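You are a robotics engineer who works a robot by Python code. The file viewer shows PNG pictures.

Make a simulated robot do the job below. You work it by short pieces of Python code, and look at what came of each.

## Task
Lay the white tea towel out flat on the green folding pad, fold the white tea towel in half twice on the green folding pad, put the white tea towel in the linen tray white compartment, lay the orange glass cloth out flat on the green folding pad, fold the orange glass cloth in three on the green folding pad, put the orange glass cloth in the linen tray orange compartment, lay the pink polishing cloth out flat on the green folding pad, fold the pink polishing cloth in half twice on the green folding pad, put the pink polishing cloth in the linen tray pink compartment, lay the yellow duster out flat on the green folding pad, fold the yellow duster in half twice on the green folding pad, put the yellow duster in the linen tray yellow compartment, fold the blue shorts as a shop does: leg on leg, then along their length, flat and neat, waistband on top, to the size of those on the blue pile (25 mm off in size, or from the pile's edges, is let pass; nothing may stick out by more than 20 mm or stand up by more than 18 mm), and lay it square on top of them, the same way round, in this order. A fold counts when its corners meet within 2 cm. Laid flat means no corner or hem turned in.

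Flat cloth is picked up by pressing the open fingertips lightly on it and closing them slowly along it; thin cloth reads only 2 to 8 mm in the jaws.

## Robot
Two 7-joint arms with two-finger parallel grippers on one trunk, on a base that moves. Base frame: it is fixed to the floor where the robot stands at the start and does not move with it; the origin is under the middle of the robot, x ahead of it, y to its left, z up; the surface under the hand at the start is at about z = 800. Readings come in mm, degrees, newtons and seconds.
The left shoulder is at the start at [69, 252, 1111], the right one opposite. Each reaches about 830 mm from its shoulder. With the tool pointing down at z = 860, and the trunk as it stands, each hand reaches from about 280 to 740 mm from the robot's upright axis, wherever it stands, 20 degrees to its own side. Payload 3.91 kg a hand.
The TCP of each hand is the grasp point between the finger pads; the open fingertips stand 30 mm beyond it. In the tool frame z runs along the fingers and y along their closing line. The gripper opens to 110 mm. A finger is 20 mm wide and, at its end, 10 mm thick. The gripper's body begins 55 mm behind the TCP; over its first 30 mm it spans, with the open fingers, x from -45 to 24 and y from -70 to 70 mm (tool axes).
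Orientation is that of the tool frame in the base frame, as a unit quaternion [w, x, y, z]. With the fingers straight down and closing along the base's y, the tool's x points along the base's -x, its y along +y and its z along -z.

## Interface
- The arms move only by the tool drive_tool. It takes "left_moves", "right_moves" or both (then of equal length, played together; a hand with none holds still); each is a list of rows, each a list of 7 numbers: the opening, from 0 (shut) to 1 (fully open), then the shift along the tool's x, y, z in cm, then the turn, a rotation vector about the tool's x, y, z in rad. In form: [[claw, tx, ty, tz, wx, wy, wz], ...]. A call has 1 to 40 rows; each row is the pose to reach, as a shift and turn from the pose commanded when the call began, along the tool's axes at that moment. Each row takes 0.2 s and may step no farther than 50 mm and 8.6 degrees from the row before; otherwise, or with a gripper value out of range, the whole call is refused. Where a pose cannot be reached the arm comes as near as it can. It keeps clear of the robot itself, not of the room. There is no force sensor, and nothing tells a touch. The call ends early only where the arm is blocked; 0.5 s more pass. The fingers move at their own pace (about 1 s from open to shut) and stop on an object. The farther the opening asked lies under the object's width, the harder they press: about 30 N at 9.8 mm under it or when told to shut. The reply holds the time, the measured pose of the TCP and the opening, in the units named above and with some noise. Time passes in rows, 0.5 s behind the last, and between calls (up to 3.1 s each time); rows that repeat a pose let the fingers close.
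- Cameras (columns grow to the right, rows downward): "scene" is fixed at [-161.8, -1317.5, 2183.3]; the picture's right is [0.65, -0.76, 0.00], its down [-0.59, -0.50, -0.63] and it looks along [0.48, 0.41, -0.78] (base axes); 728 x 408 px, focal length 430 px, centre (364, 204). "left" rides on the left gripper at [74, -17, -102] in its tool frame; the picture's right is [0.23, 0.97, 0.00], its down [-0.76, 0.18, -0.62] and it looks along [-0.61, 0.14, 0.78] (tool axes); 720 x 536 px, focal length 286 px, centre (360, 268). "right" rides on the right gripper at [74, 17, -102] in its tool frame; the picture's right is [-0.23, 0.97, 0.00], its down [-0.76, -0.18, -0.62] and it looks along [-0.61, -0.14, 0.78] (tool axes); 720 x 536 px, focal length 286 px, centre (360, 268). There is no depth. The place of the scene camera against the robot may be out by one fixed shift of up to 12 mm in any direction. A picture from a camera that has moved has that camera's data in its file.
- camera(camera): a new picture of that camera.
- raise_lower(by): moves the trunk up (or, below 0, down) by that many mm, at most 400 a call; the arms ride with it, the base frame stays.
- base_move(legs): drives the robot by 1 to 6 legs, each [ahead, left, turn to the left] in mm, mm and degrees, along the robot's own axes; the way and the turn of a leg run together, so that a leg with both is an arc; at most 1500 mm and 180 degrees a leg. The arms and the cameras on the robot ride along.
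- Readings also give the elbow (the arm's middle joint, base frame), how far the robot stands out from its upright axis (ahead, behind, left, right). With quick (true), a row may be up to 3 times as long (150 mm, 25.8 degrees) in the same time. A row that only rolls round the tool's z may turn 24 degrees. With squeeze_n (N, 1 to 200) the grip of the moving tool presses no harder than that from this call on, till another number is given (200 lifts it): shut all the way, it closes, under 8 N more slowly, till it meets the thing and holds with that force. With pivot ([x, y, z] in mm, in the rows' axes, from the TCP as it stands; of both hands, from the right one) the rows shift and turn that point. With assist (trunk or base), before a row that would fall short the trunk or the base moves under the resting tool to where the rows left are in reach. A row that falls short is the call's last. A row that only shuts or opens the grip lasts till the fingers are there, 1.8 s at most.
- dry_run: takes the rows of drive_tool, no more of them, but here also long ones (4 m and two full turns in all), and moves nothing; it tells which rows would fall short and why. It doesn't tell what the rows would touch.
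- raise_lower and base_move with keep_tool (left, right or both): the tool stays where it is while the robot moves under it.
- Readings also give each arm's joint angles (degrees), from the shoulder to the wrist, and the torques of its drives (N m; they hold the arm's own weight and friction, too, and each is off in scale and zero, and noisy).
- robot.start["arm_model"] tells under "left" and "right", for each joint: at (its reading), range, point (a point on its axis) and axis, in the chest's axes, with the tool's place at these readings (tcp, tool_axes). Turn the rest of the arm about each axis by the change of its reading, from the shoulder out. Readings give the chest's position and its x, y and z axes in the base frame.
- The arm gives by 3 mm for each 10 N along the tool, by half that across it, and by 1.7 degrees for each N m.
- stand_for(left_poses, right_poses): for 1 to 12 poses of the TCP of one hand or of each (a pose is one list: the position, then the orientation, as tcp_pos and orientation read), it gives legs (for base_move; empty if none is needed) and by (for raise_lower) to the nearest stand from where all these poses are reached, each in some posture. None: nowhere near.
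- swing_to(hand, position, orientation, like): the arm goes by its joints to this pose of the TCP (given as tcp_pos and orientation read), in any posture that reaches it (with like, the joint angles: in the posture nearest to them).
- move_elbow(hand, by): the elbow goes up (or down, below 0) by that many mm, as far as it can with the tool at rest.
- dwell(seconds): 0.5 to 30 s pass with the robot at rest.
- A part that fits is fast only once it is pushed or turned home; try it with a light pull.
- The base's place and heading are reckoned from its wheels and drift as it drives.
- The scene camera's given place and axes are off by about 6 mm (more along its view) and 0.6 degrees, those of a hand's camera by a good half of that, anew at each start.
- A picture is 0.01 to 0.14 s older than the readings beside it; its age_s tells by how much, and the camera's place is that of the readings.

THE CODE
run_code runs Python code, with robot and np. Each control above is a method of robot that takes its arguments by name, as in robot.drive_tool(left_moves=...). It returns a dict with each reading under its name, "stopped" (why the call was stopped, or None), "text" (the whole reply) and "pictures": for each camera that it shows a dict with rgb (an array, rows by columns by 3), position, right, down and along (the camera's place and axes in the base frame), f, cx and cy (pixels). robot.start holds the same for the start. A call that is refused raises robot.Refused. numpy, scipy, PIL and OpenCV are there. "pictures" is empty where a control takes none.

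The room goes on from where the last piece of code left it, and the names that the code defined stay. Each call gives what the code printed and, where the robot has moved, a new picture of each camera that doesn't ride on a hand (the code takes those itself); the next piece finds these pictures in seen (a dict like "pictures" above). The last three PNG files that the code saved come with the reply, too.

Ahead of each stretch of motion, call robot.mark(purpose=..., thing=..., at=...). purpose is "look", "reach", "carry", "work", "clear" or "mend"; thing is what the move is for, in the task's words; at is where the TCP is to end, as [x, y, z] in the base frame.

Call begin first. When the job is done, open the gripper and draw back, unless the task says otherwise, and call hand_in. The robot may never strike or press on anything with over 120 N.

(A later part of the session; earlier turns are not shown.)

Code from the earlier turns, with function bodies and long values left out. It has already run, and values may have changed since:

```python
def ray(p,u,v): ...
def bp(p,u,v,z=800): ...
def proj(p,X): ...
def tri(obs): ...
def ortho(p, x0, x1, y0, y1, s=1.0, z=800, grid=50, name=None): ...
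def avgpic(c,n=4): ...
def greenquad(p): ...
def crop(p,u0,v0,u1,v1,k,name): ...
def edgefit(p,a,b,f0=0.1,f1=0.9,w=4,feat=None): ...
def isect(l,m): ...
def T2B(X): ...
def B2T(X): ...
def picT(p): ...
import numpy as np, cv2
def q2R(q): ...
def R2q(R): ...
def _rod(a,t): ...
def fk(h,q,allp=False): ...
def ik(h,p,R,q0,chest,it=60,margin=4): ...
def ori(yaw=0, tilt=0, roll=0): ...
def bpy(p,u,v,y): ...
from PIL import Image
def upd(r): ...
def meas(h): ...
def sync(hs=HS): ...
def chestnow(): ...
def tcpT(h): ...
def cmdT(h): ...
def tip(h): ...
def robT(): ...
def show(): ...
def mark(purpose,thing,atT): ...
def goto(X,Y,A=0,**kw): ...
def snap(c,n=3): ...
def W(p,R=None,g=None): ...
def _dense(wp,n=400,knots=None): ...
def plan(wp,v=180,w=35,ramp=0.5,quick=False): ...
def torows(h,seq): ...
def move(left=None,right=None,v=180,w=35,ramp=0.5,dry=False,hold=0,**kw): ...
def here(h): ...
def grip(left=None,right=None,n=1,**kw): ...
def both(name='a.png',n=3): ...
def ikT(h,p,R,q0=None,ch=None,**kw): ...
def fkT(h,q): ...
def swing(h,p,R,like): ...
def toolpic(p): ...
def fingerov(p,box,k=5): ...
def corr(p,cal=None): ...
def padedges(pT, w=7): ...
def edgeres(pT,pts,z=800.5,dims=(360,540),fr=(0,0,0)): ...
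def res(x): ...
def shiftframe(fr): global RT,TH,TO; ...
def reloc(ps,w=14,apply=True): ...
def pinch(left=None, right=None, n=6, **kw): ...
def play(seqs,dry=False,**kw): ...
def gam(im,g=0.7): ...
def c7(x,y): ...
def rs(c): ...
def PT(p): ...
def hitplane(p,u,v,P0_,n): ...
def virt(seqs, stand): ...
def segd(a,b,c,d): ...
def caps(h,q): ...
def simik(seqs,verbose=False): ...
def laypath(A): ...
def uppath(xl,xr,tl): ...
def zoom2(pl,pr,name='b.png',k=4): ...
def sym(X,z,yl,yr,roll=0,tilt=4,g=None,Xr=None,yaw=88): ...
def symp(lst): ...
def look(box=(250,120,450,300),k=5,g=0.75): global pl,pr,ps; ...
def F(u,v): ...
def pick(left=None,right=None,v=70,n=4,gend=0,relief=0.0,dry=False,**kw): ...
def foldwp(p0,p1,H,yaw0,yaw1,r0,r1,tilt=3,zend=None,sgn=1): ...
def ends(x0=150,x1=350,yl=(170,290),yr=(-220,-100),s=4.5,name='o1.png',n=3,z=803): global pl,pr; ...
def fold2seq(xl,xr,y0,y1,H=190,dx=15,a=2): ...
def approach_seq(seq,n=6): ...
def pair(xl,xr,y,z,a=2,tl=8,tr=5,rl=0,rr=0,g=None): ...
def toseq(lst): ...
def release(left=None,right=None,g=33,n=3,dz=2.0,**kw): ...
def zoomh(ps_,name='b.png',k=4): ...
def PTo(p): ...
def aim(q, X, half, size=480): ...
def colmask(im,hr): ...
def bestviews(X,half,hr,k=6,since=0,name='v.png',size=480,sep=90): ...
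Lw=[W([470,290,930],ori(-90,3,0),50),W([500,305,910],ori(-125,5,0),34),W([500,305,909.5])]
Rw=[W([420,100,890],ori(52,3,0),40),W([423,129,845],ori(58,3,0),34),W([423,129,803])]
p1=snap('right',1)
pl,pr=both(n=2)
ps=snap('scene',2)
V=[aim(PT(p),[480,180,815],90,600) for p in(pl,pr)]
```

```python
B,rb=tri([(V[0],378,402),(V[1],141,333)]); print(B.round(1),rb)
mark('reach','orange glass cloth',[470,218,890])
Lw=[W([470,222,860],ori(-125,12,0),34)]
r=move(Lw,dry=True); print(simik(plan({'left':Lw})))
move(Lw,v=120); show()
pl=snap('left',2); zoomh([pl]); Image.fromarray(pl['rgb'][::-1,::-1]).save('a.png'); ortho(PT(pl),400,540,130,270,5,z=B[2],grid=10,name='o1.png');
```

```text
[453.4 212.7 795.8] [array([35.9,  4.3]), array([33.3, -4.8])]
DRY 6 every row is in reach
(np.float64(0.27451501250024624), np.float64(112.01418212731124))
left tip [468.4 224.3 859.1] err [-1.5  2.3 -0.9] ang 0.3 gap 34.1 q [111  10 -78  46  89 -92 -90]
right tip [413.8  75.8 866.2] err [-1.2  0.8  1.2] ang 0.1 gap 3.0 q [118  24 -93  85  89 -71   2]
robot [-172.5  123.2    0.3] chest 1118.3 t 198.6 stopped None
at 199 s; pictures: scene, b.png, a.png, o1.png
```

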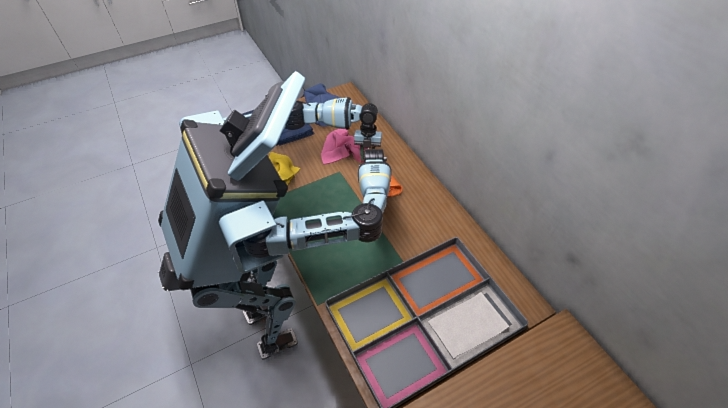

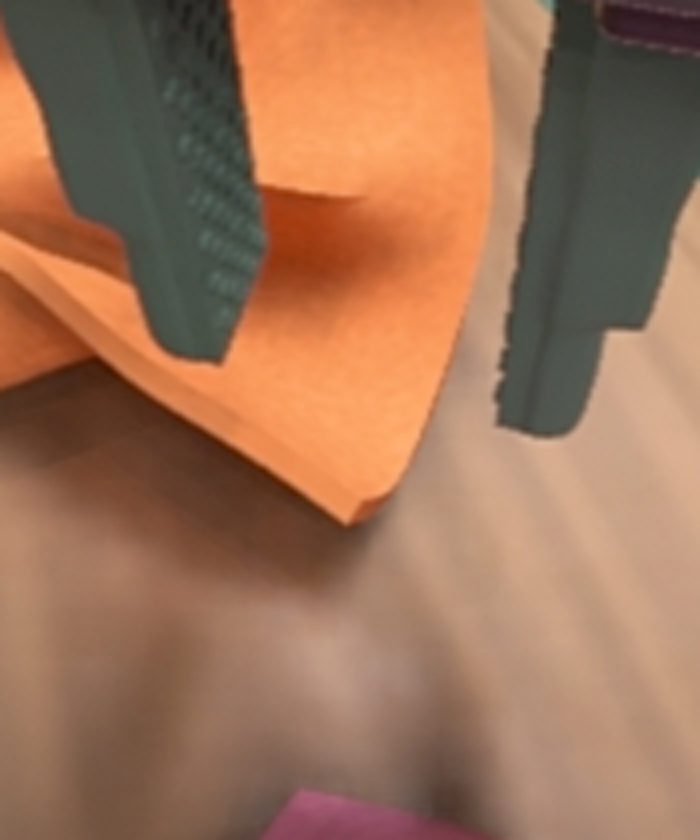

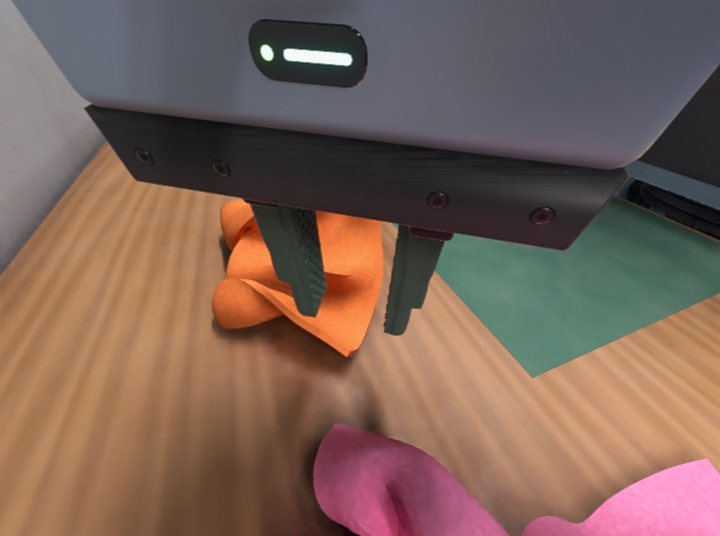

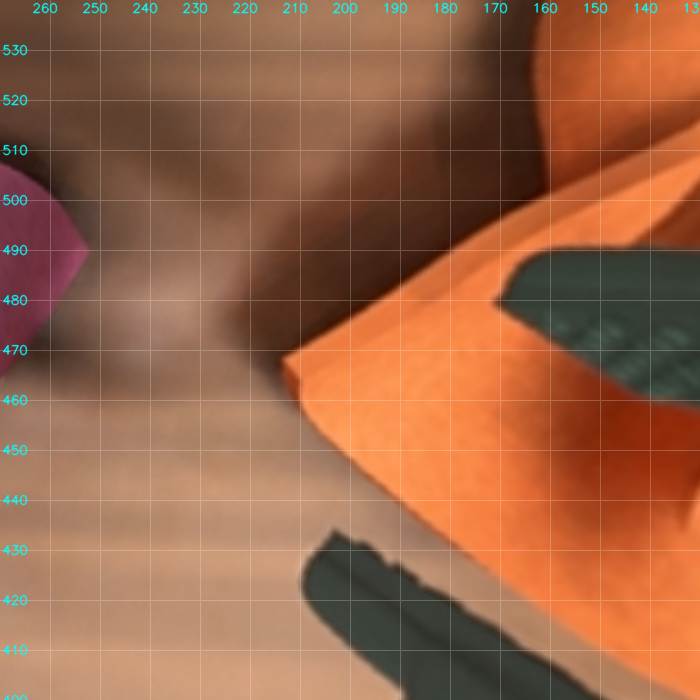

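```python
mark('reach','orange glass cloth',[468,210,832])
pick([W([465,208,835],ori(-133,6,3),34),W([465,207,800.5],ori(-133,5,5))],relief=1.5); show()
p1=snap('left',1)
mark('carry','orange glass cloth',[460,208,880])
move([W([464,207,850],ori(-125,8,0))],v=90); show()
pl=snap('left',1); zoomh([p1,pl])
```

```text
left tip [465.4 208.1 806.2] err [0.4 1.3 4.2] ang 0.3 gap 7.6 q [106  12 -82  55  82 -82 -91]
right tip [413.5  75.7 866. ] err [-1.5  0.7  1. ] ang 0.1 gap 3.0 q [118  24 -94  85  88 -71   2]
robot [-172.5  123.2    0.3] chest 1120.8 t 202.3 stopped None
left tip [464.7 208.4 851.1] err [0.8 1.4 1.1] ang 0.2 gap 3.5 q [110   9 -79  49  86 -91 -86]
right tip [414.   75.3 865.8] err [-1.   0.4  0.8] ang 0.1 gap 3.0 q [118  24 -94  85  88 -71   2]
robot [-172.5  123.2    0.3] chest 1120.5 t 204.0 stopped None
at 204 s; pictures: scene, b.png
```

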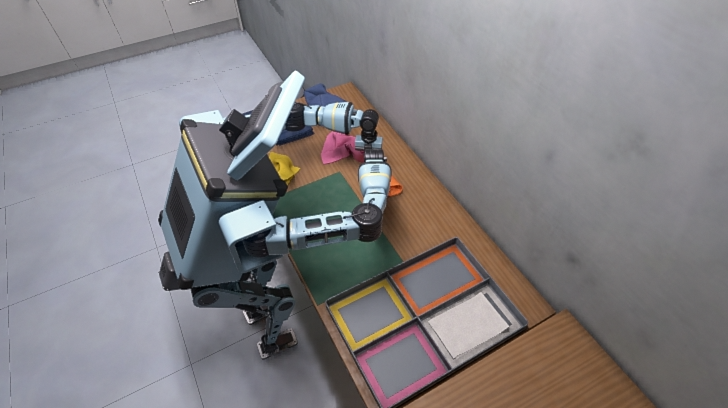

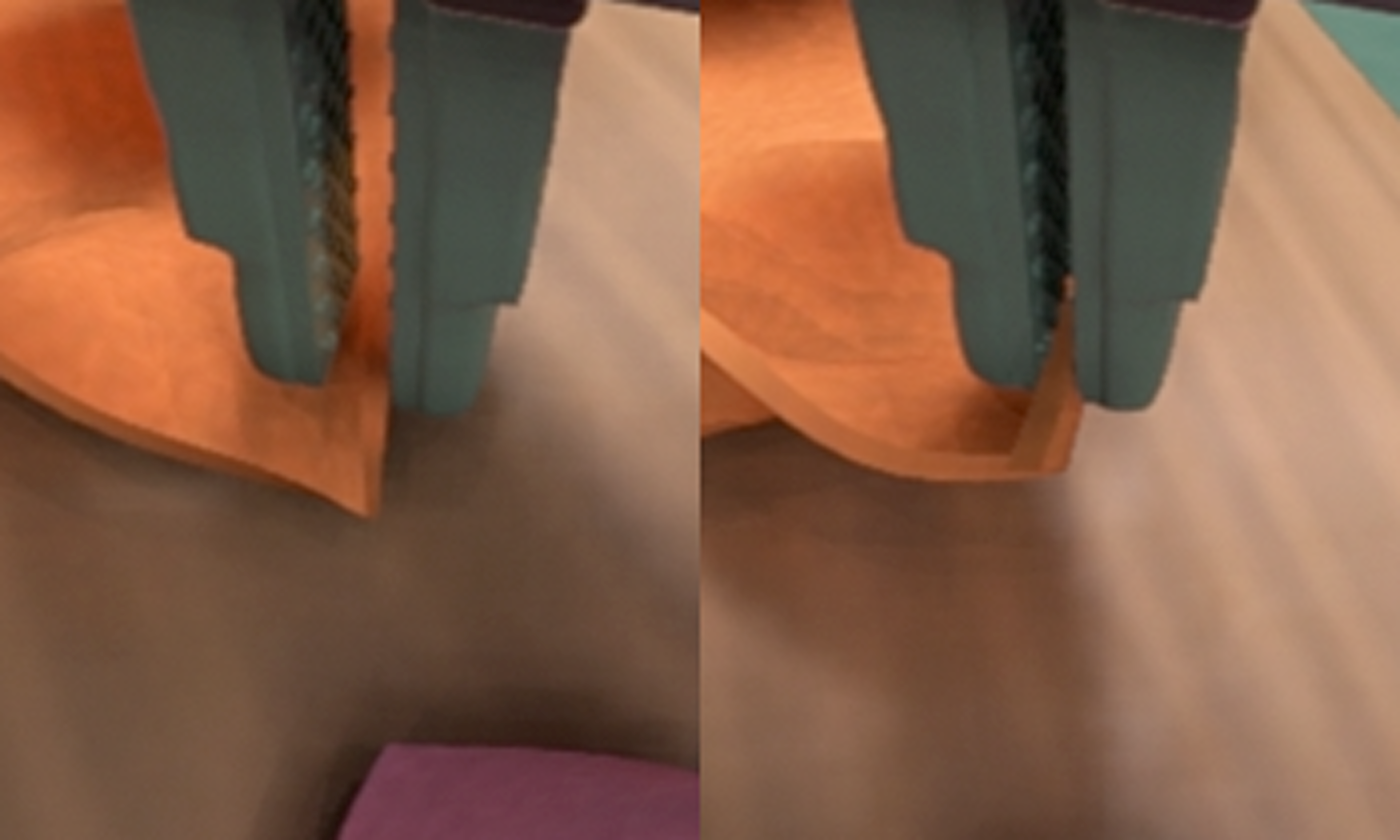

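```python
Lw=[W([465,210,950],ori(-112,12,5)),W([480,205,1130],ori(-90,15,25))]
Rw=[W([430,62,950],ori(72,15,-5)),W([480,43,1130],ori(90,15,-25))]
r=move(Lw,Rw,dry=True); print(simik(plan({'left':Lw,'right':Rw})))
if 'every row' in r['text']:
    mark('carry','orange glass cloth',[470,40,1155])
    move(Lw,Rw,v=170); show(); look((300,60,450,220),6)
```

```text
DRY 11 every row is in reach
(np.float64(0.08026385260635827), np.float64(89.74751490919007))
left tip [ 478.8  205.6 1130.2] err [-1.2  0.7  0.1] ang 0.2 gap 3.2 q [130  20 -70  74  82 -89 -34]
right tip [ 478.8   42.7 1130.7] err [-1.2 -0.2  0.7] ang 0.2 gap 3.0 q [137  23 -82  75  91 -82 -33]
robot [-172.5  123.2    0.3] chest 1123.4 t 206.7 stopped None
at 207 s; pictures: scene, a.png, b.png
```

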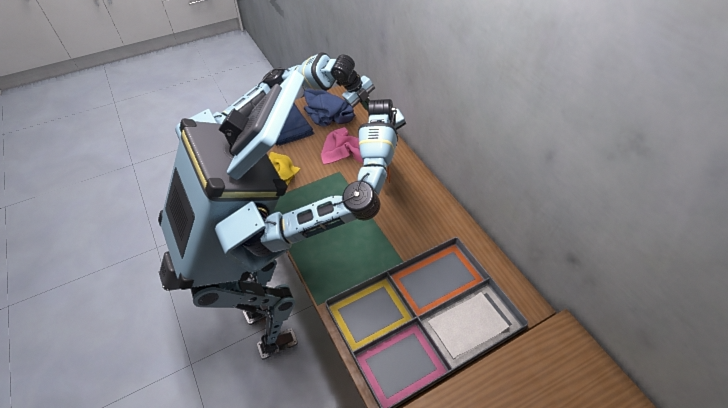

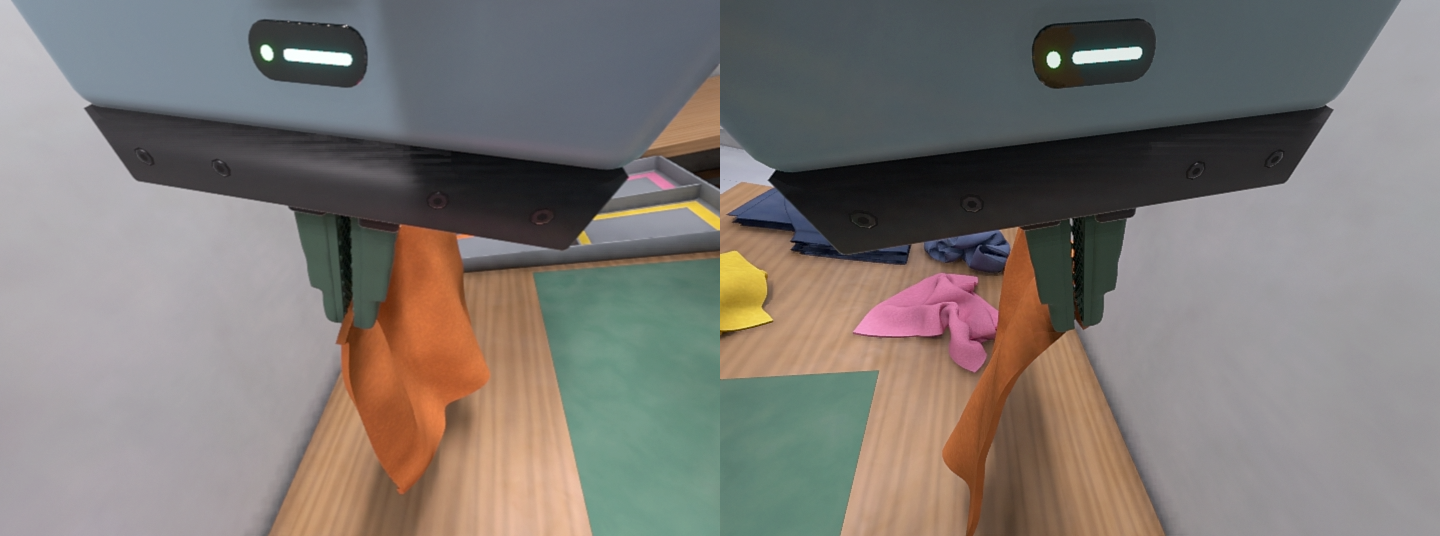

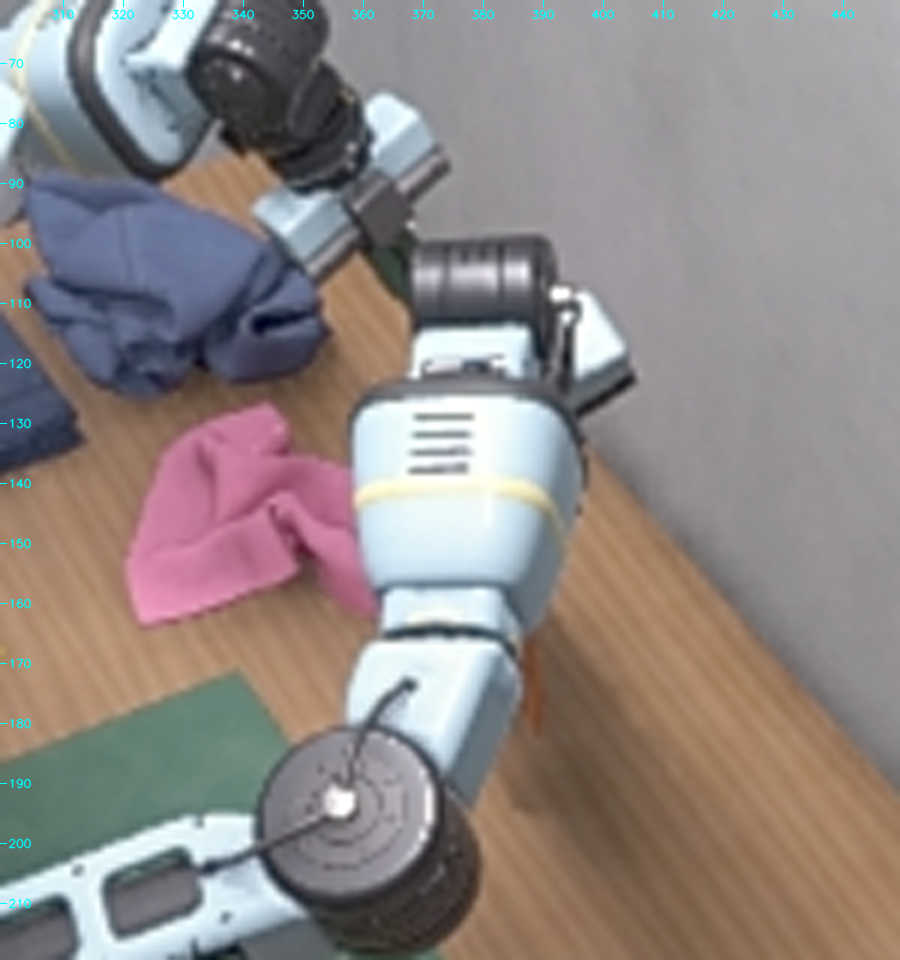

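```python
mark('carry','orange glass cloth',[345,-100,1140])
goto(-320,0,0)
move([W([350,98,1120],ori(-90,12,27))],[W([350,-97,1120],ori(90,12,-27))],v=60); show()
```

```text
left tip [ 350.4   97.5 1118.8] err [ 0.4 -0.5 -1.2] ang 0.1 gap 3.2 q [130  21 -72  72  79 -88 -37]
right tip [ 349.9  -96.5 1121. ] err [-0.1  0.2  1. ] ang 0.4 gap 3.0 q [137  23 -84  73  88 -82 -36]
robot [-3.209e+02 -1.000e+00  2.000e-01] chest 1122.7 t 210.3 stopped None
at 210 s; pictures: scene
```

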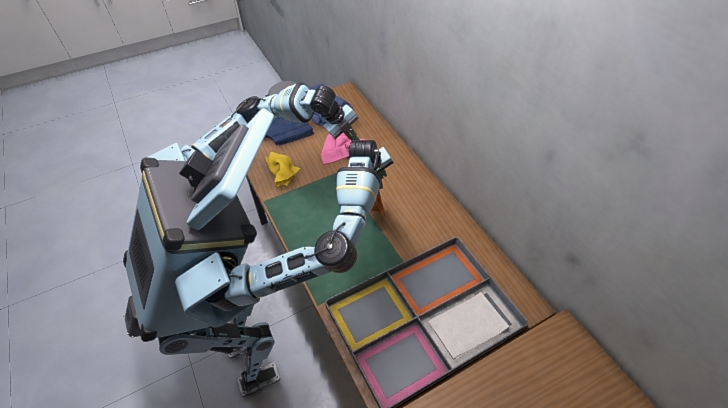

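```python
look((290,120,440,280),6); reloc([pl,pr])
```

```text
reloc [-5.48 -1.11  0.09] [[0, 16, 29, 0], [29, 15, 0, 0]] res 0.89
at 211 s; pictures: a.png, b.png
```

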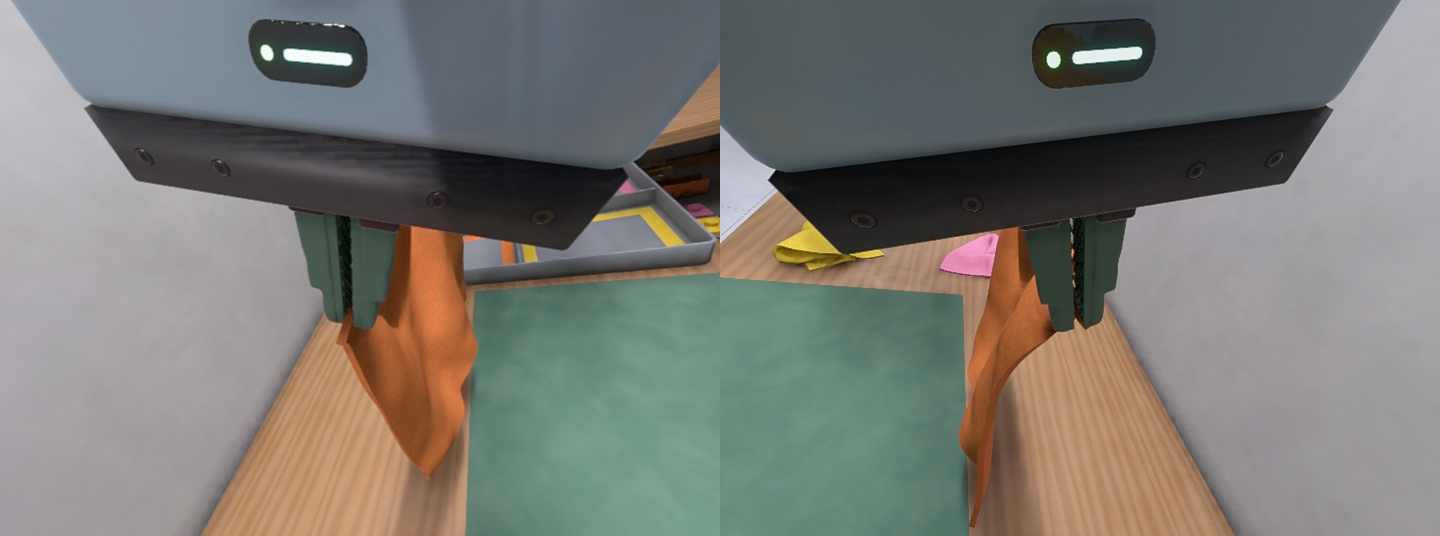

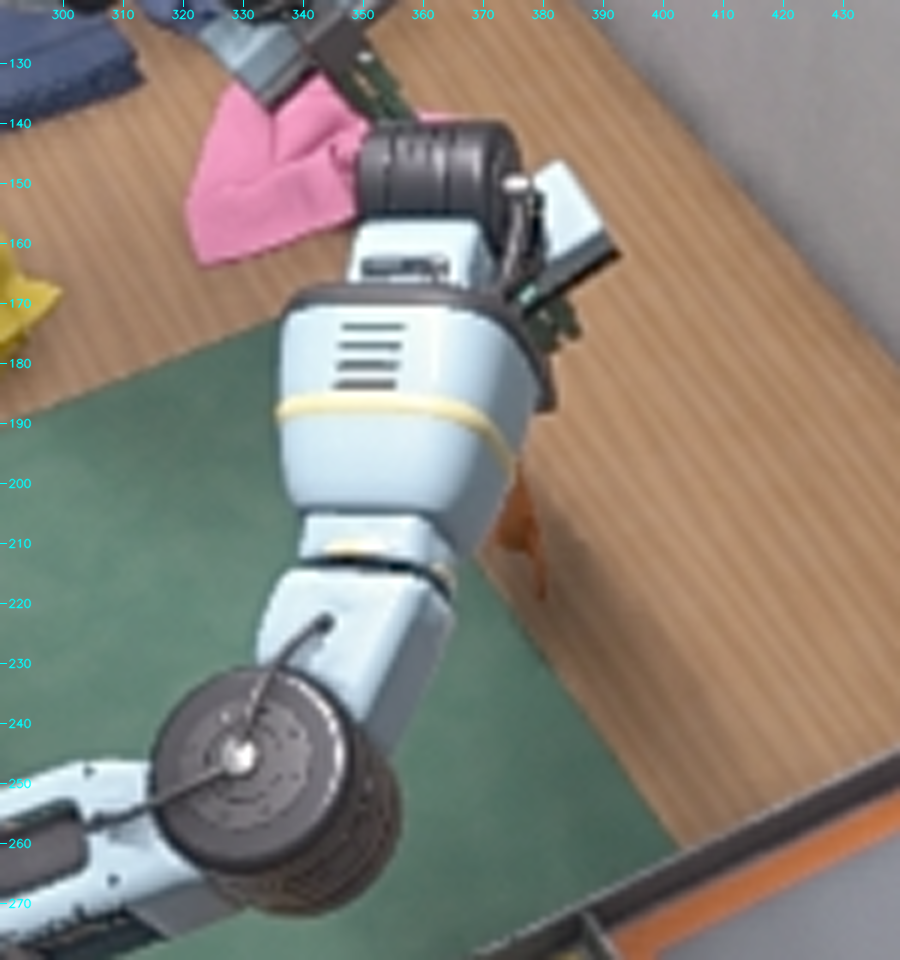

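```python
X,r_=tri([(PT(pr),*F(252,527)),(PT(ps),379.7,219.5)]); print(X.round(),r_)
print(bp(PT(pl),*F(430,477),X[2]).round())
V=[aim(PT(p),[355,0,950],170,700) for p in(pl,pr)]
Image.fromarray(gam(np.hstack([v['rgb'] for v in V]),.8)).save('v.png')
```

```text
[ 339. -124.  915.] [array([4.5, 1.3]), array([ 1. , -0.1])]
[370. 104. 915.]
at 211 s; pictures: v.png
```

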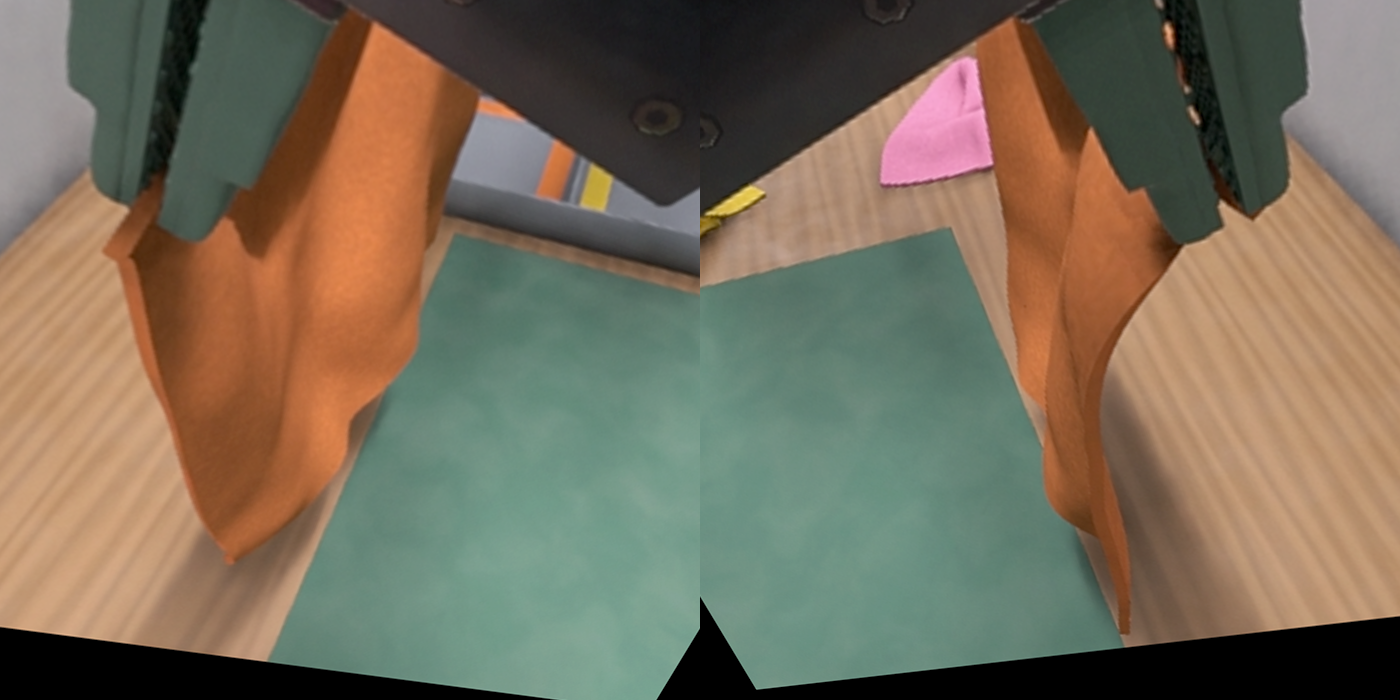

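```python
Lw,Rw=symp([sym(355,1040,104,-104,28,10,yaw=90),sym(318,985,104,-104,26,10,yaw=90),sym(240,955,104,-104,22,8,yaw=90),sym(150,880,104,-104,16,6,yaw=90),sym(72,811,104,-104,12,5,Xr=78,yaw=90)])
r=move(Lw,Rw,dry=True)
if 'every row' in r['text']:
    mark('work','orange glass cloth',[72,-106,840])
    move(Lw,Rw,v=150); show()
    look(); zoomh([pl,pr],'c.png')
```

```text
DRY 16 every row is in reach
left tip [ 75.4 102.5 811. ] err [ 3.2 -1.5 -0. ] ang 0.6 gap 3.5 q [102  37 -91 132  60 -87   6]
right tip [  77.2 -102.4  809.5] err [-0.9  1.4 -1.5] ang 0.5 gap 3.2 q [ 114   37 -103  132   63  -77   10]
robot [-3.154e+02  6.000e-01  1.000e-01] chest 1122.9 t 217.6 stopped None
at 218 s; pictures: scene, a.png, b.png, c.png
```

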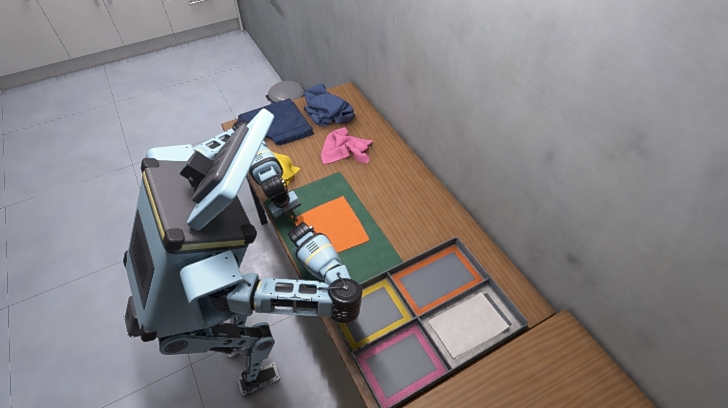

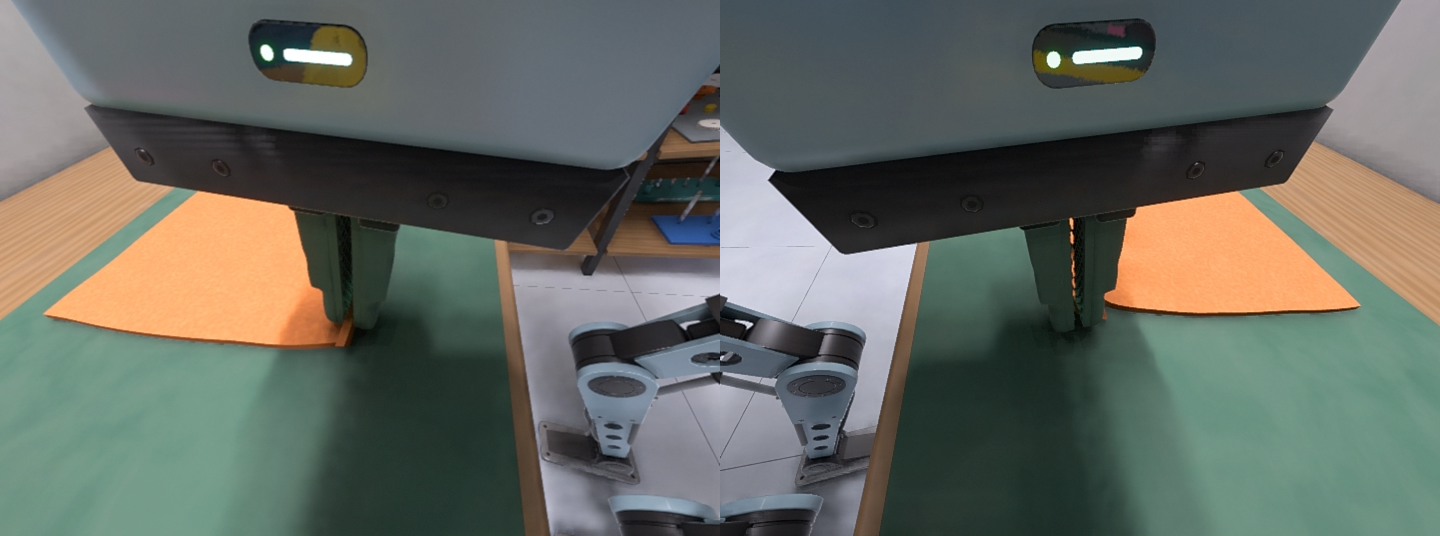

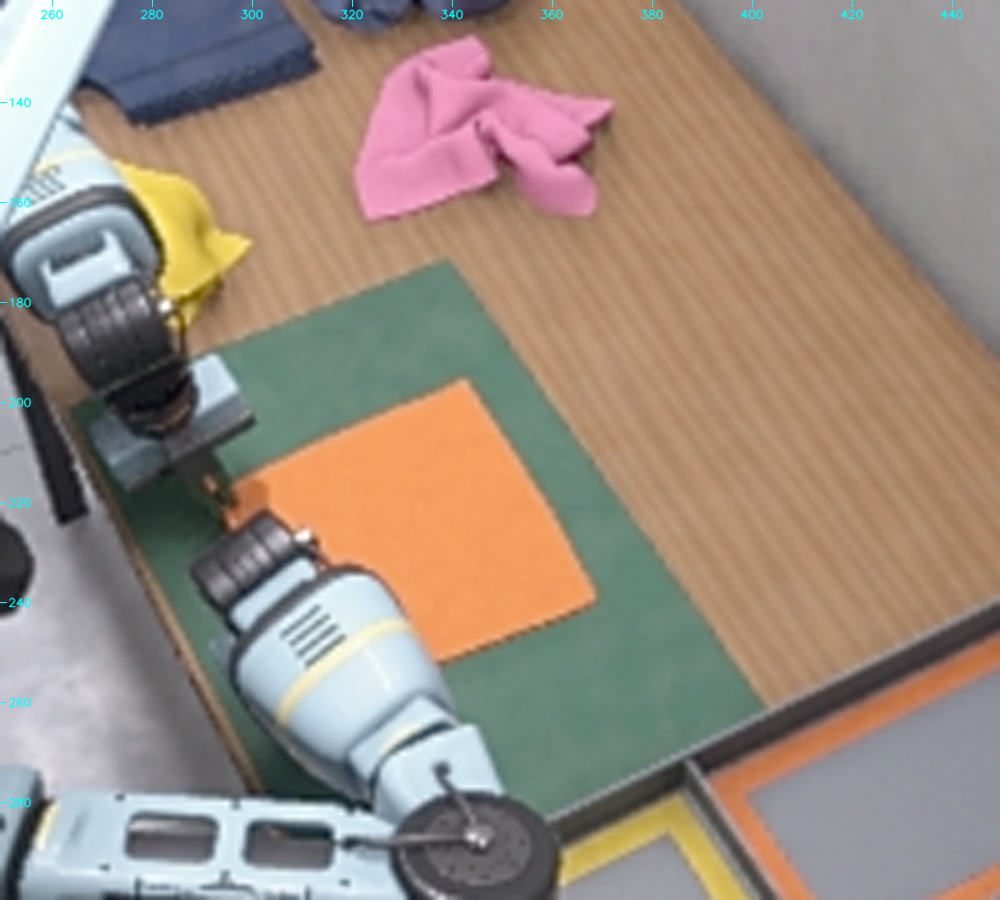

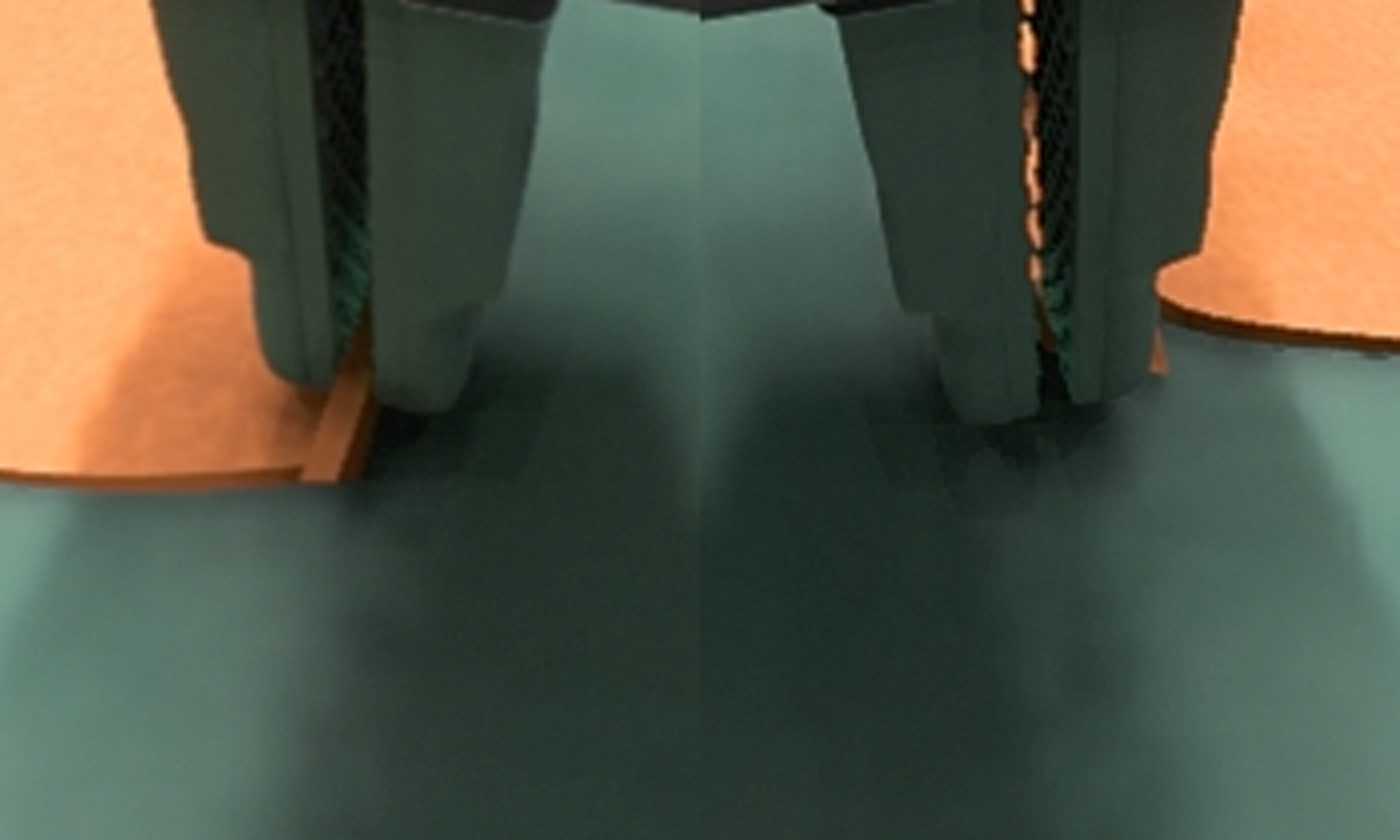

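```python
mark('clear','orange glass cloth',[65,-110,890])
release((-9,0),(-14,0),g=36,dz=1)
move([W([68,108,860],ori(-90,6,2),34)],[W([66,-106,860],ori(90,6,-2),34)],v=100); show()
pl,pr=both(n=3); reloc([pl,pr],w=6)
Image.fromarray(np.hstack([ortho(PT(pl),30,330,20,180,3.2,z=804,grid=10),ortho(PT(pr),30,330,-180,-20,3.2,z=804,grid=10)])).save('o1.png'); zoomh([pl,pr],'c.png')
```

```text
left tip [ 68.9 109.1 860. ] err [ 0.8  1.1 -0. ] ang 0.3 gap 34.1 q [106  38 -83 128  80 -89  -1]
right tip [  65.3 -106.2  860.3] err [-0.7 -0.1  0.3] ang 0.2 gap 33.6 q [119  39 -97 129  84 -79   2]
robot [-3.154e+02  6.000e-01  1.000e-01] chest 1122.4 t 220.3 stopped None
reloc [-0.02  0.   -0.13] [[0, 11, 0, 12], [0, 11, 0, 11]] res 0.72
at 220 s; pictures: scene, a.png, o1.png, c.png
```

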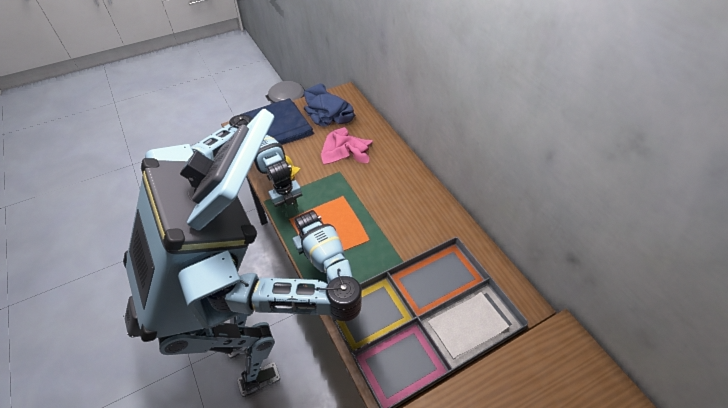

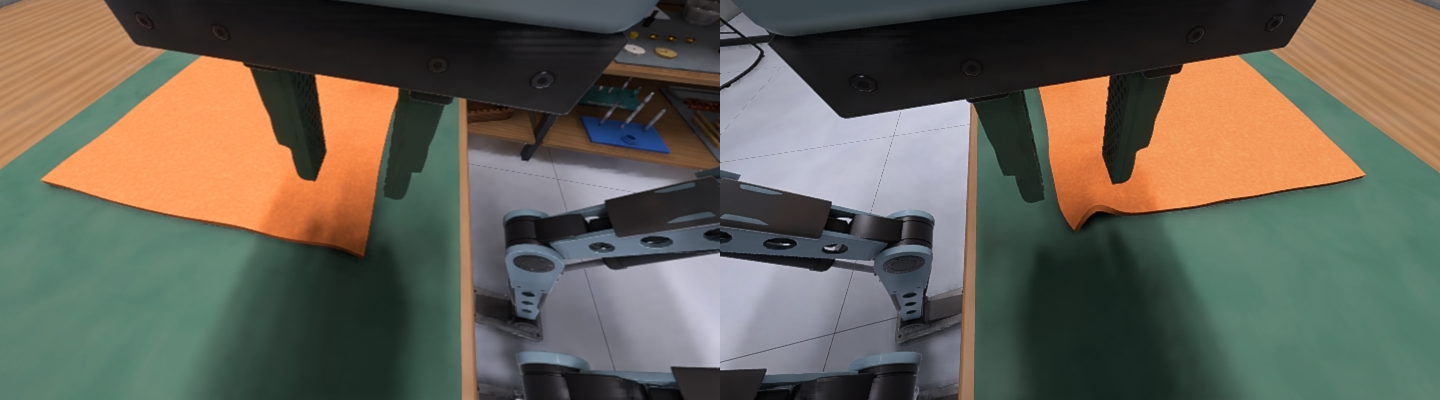

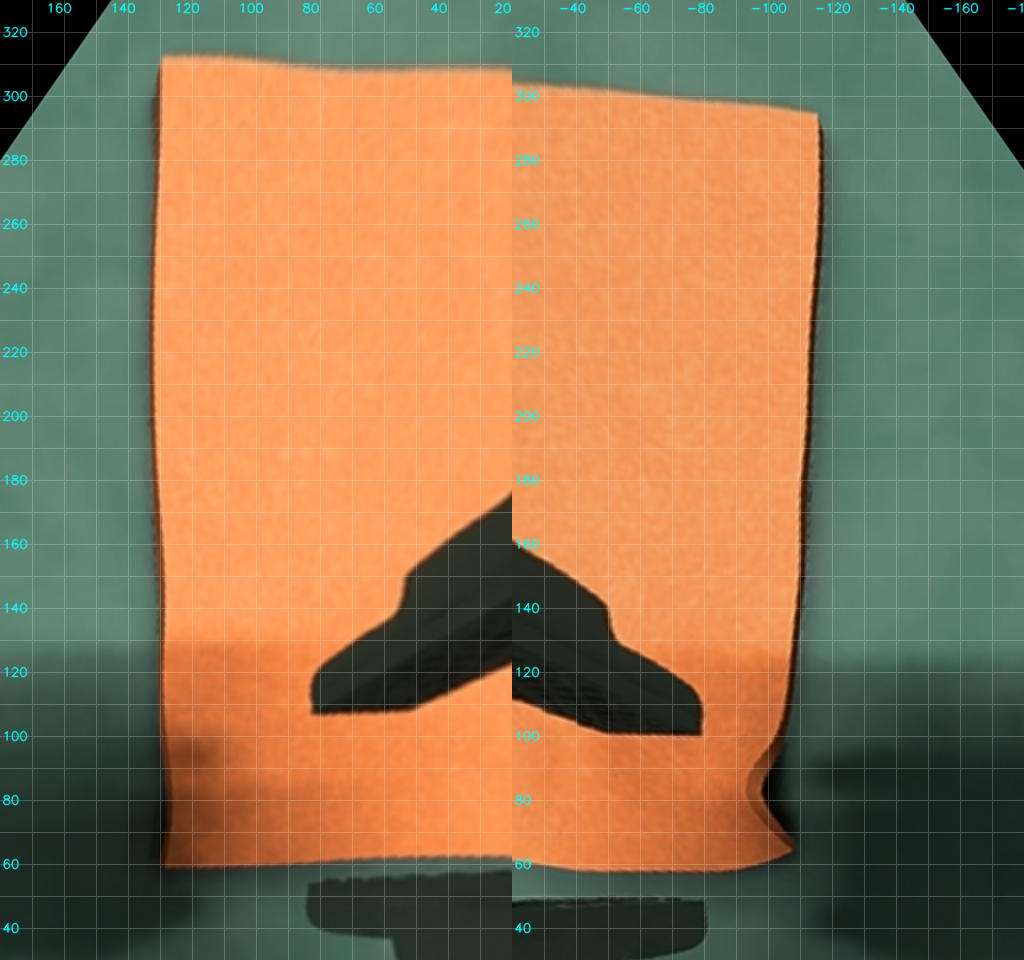

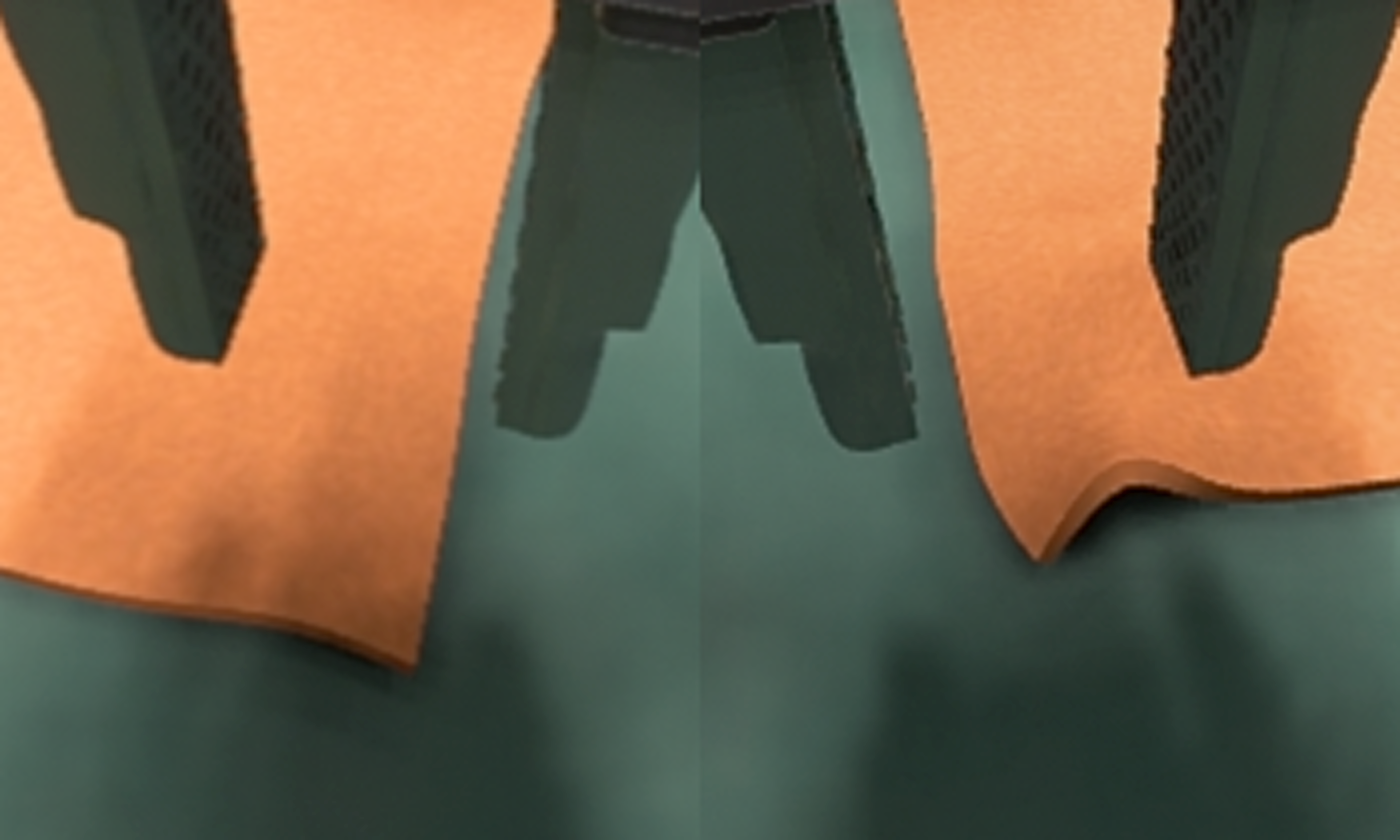

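```python
mark('work','orange glass cloth',[55,-100,834])
Rw=[W([68,-99,822],ori(90,3,0),34),W([66,-99,802.3]),W([54,-100,802.5]),W([56,-98,832])]
Lw=[W([67,112,845],ori(-90,4,3)),W([66,113,838]),W([66,113,834]),W([66,113,832])]
move(Lw,Rw,v=45); show()
pl,pr=both(n=3)
Image.fromarray(np.hstack([ortho(PT(pl),30,330,20,180,3.2,z=804,grid=10),ortho(PT(pr),30,330,-180,-20,3.2,z=804,grid=10)])).save('o1.png'); zoomh([pl,pr],'c.png')
```

```text
left tip [ 67.8 113.5 831.6] err [ 1.7  0.5 -0.4] ang 0.2 gap 34.1 q [104  38 -87 128  74 -88  -1]
right tip [ 57.1 -97.3 832.9] err [1.  0.8 0.9] ang 0.4 gap 33.6 q [ 116   34 -100  127   81  -80    4]
robot [-3.154e+02 -1.000e-01  2.000e-01] chest 1123.7 t 223.4 stopped None
at 223 s; pictures: scene, a.png, o1.png, c.png
```

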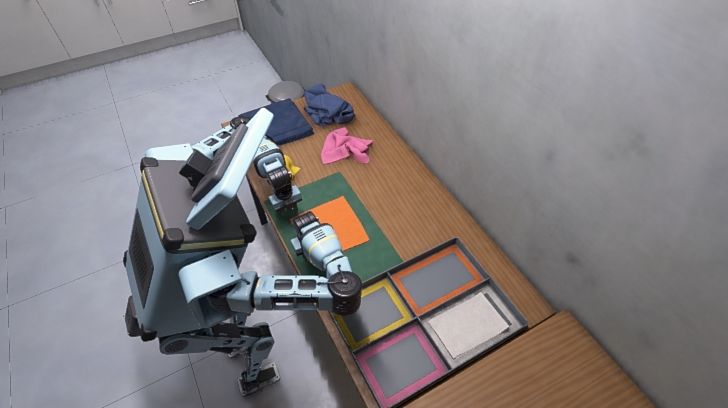

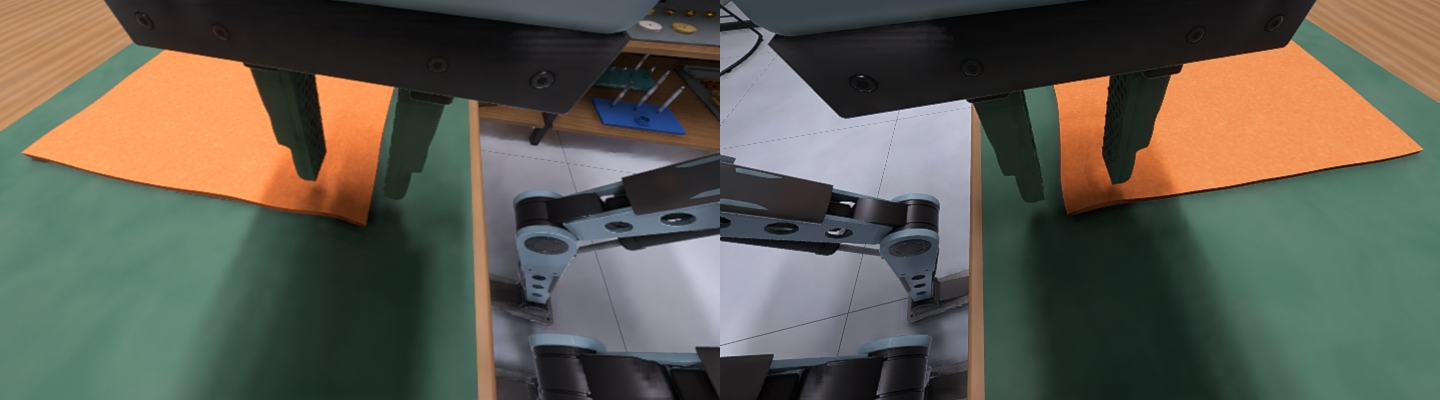

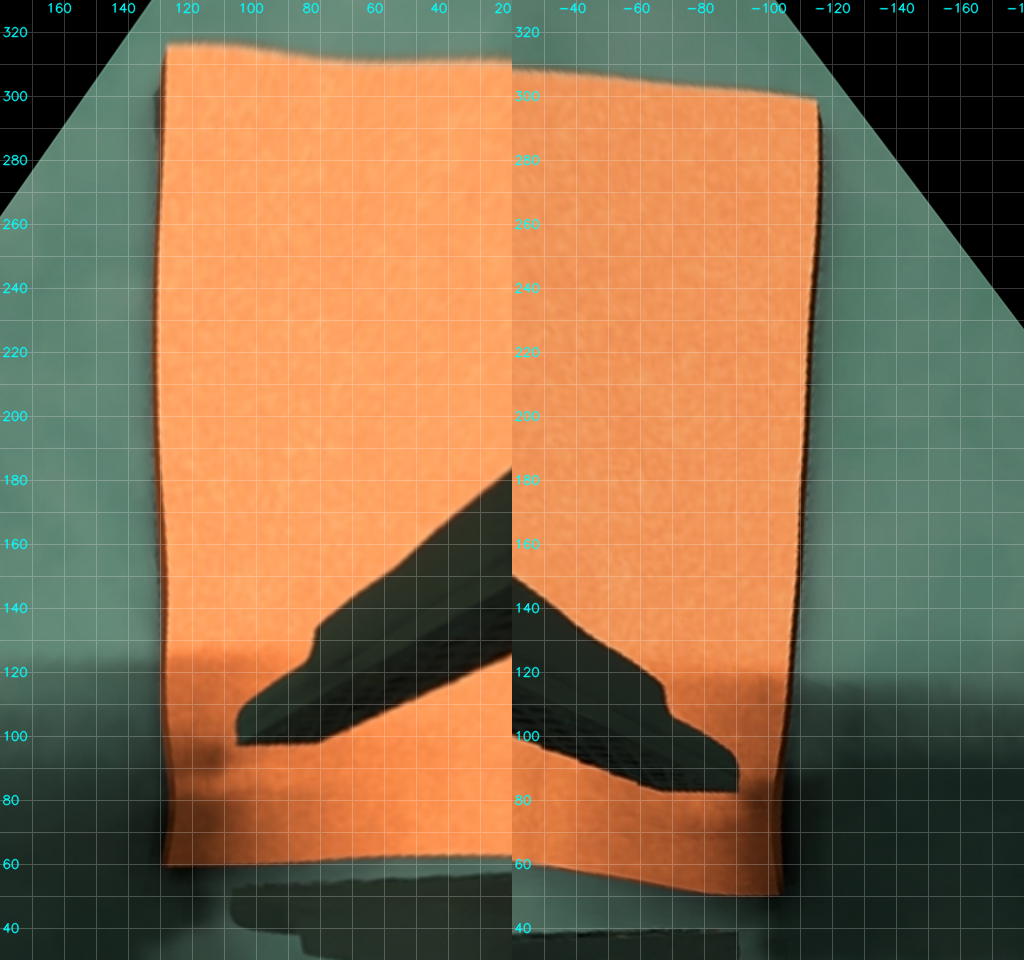

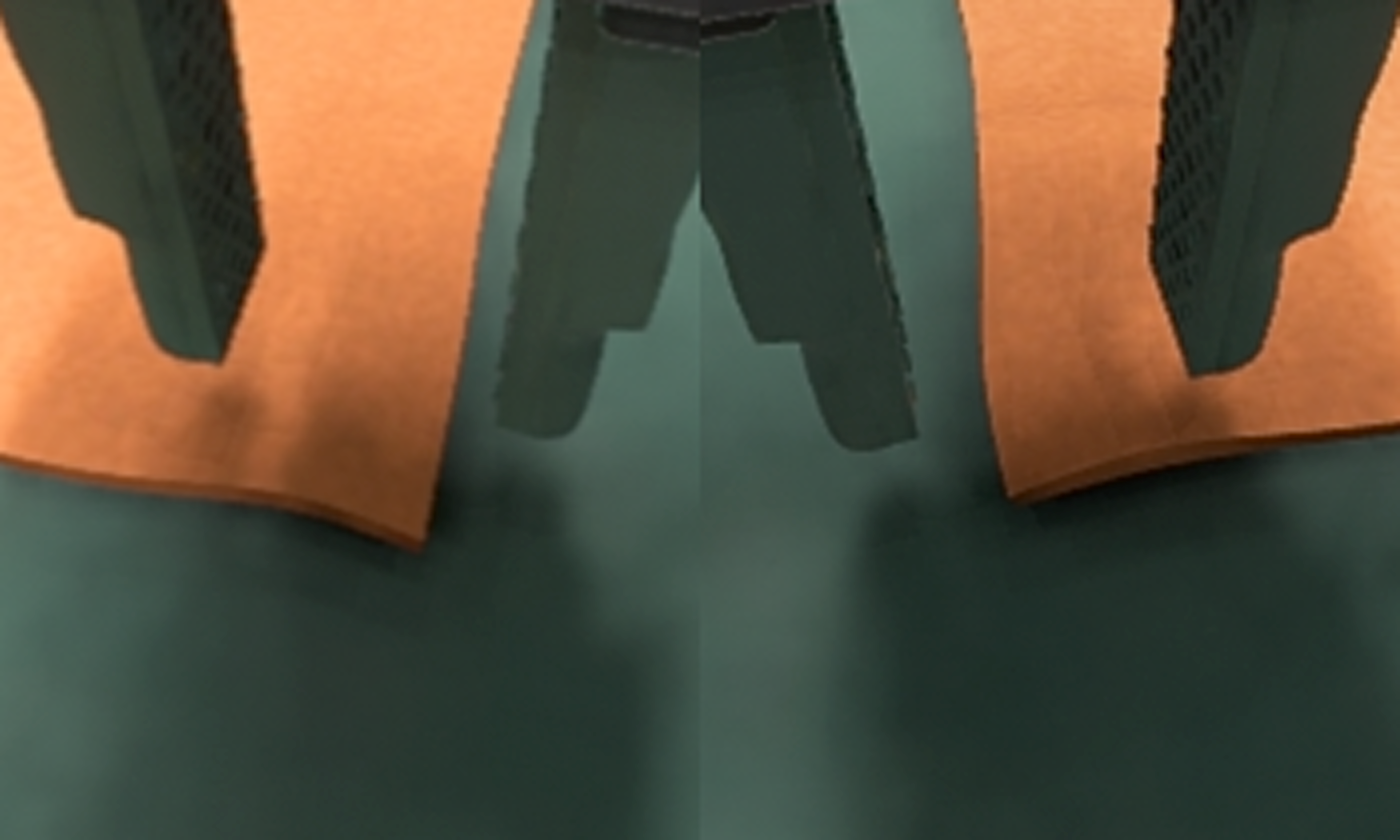

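```python
ps=snap('scene',4)
print(tri([(PT(pl),*F(23,153+136)),(PT(ps),342.7,195.2)]))
print(tri([(PT(pr),*F(1422-720,150+136)),(PT(ps),368.8,238.6)]))
ortho(PT(ps),20,340,-160,170,3,z=805,grid=20,name='o2.png');
```

```text
(array([305.83587595, 130.60638509, 808.91661246]), [array([1.4, 0. ]), array([-0. ,  0.1])])
(array([ 295.60636974, -115.25983796,  805.53262386]), [array([0.5, 1.6]), array([0.1, 0.2])])
at 223 s; pictures: o2.png
```

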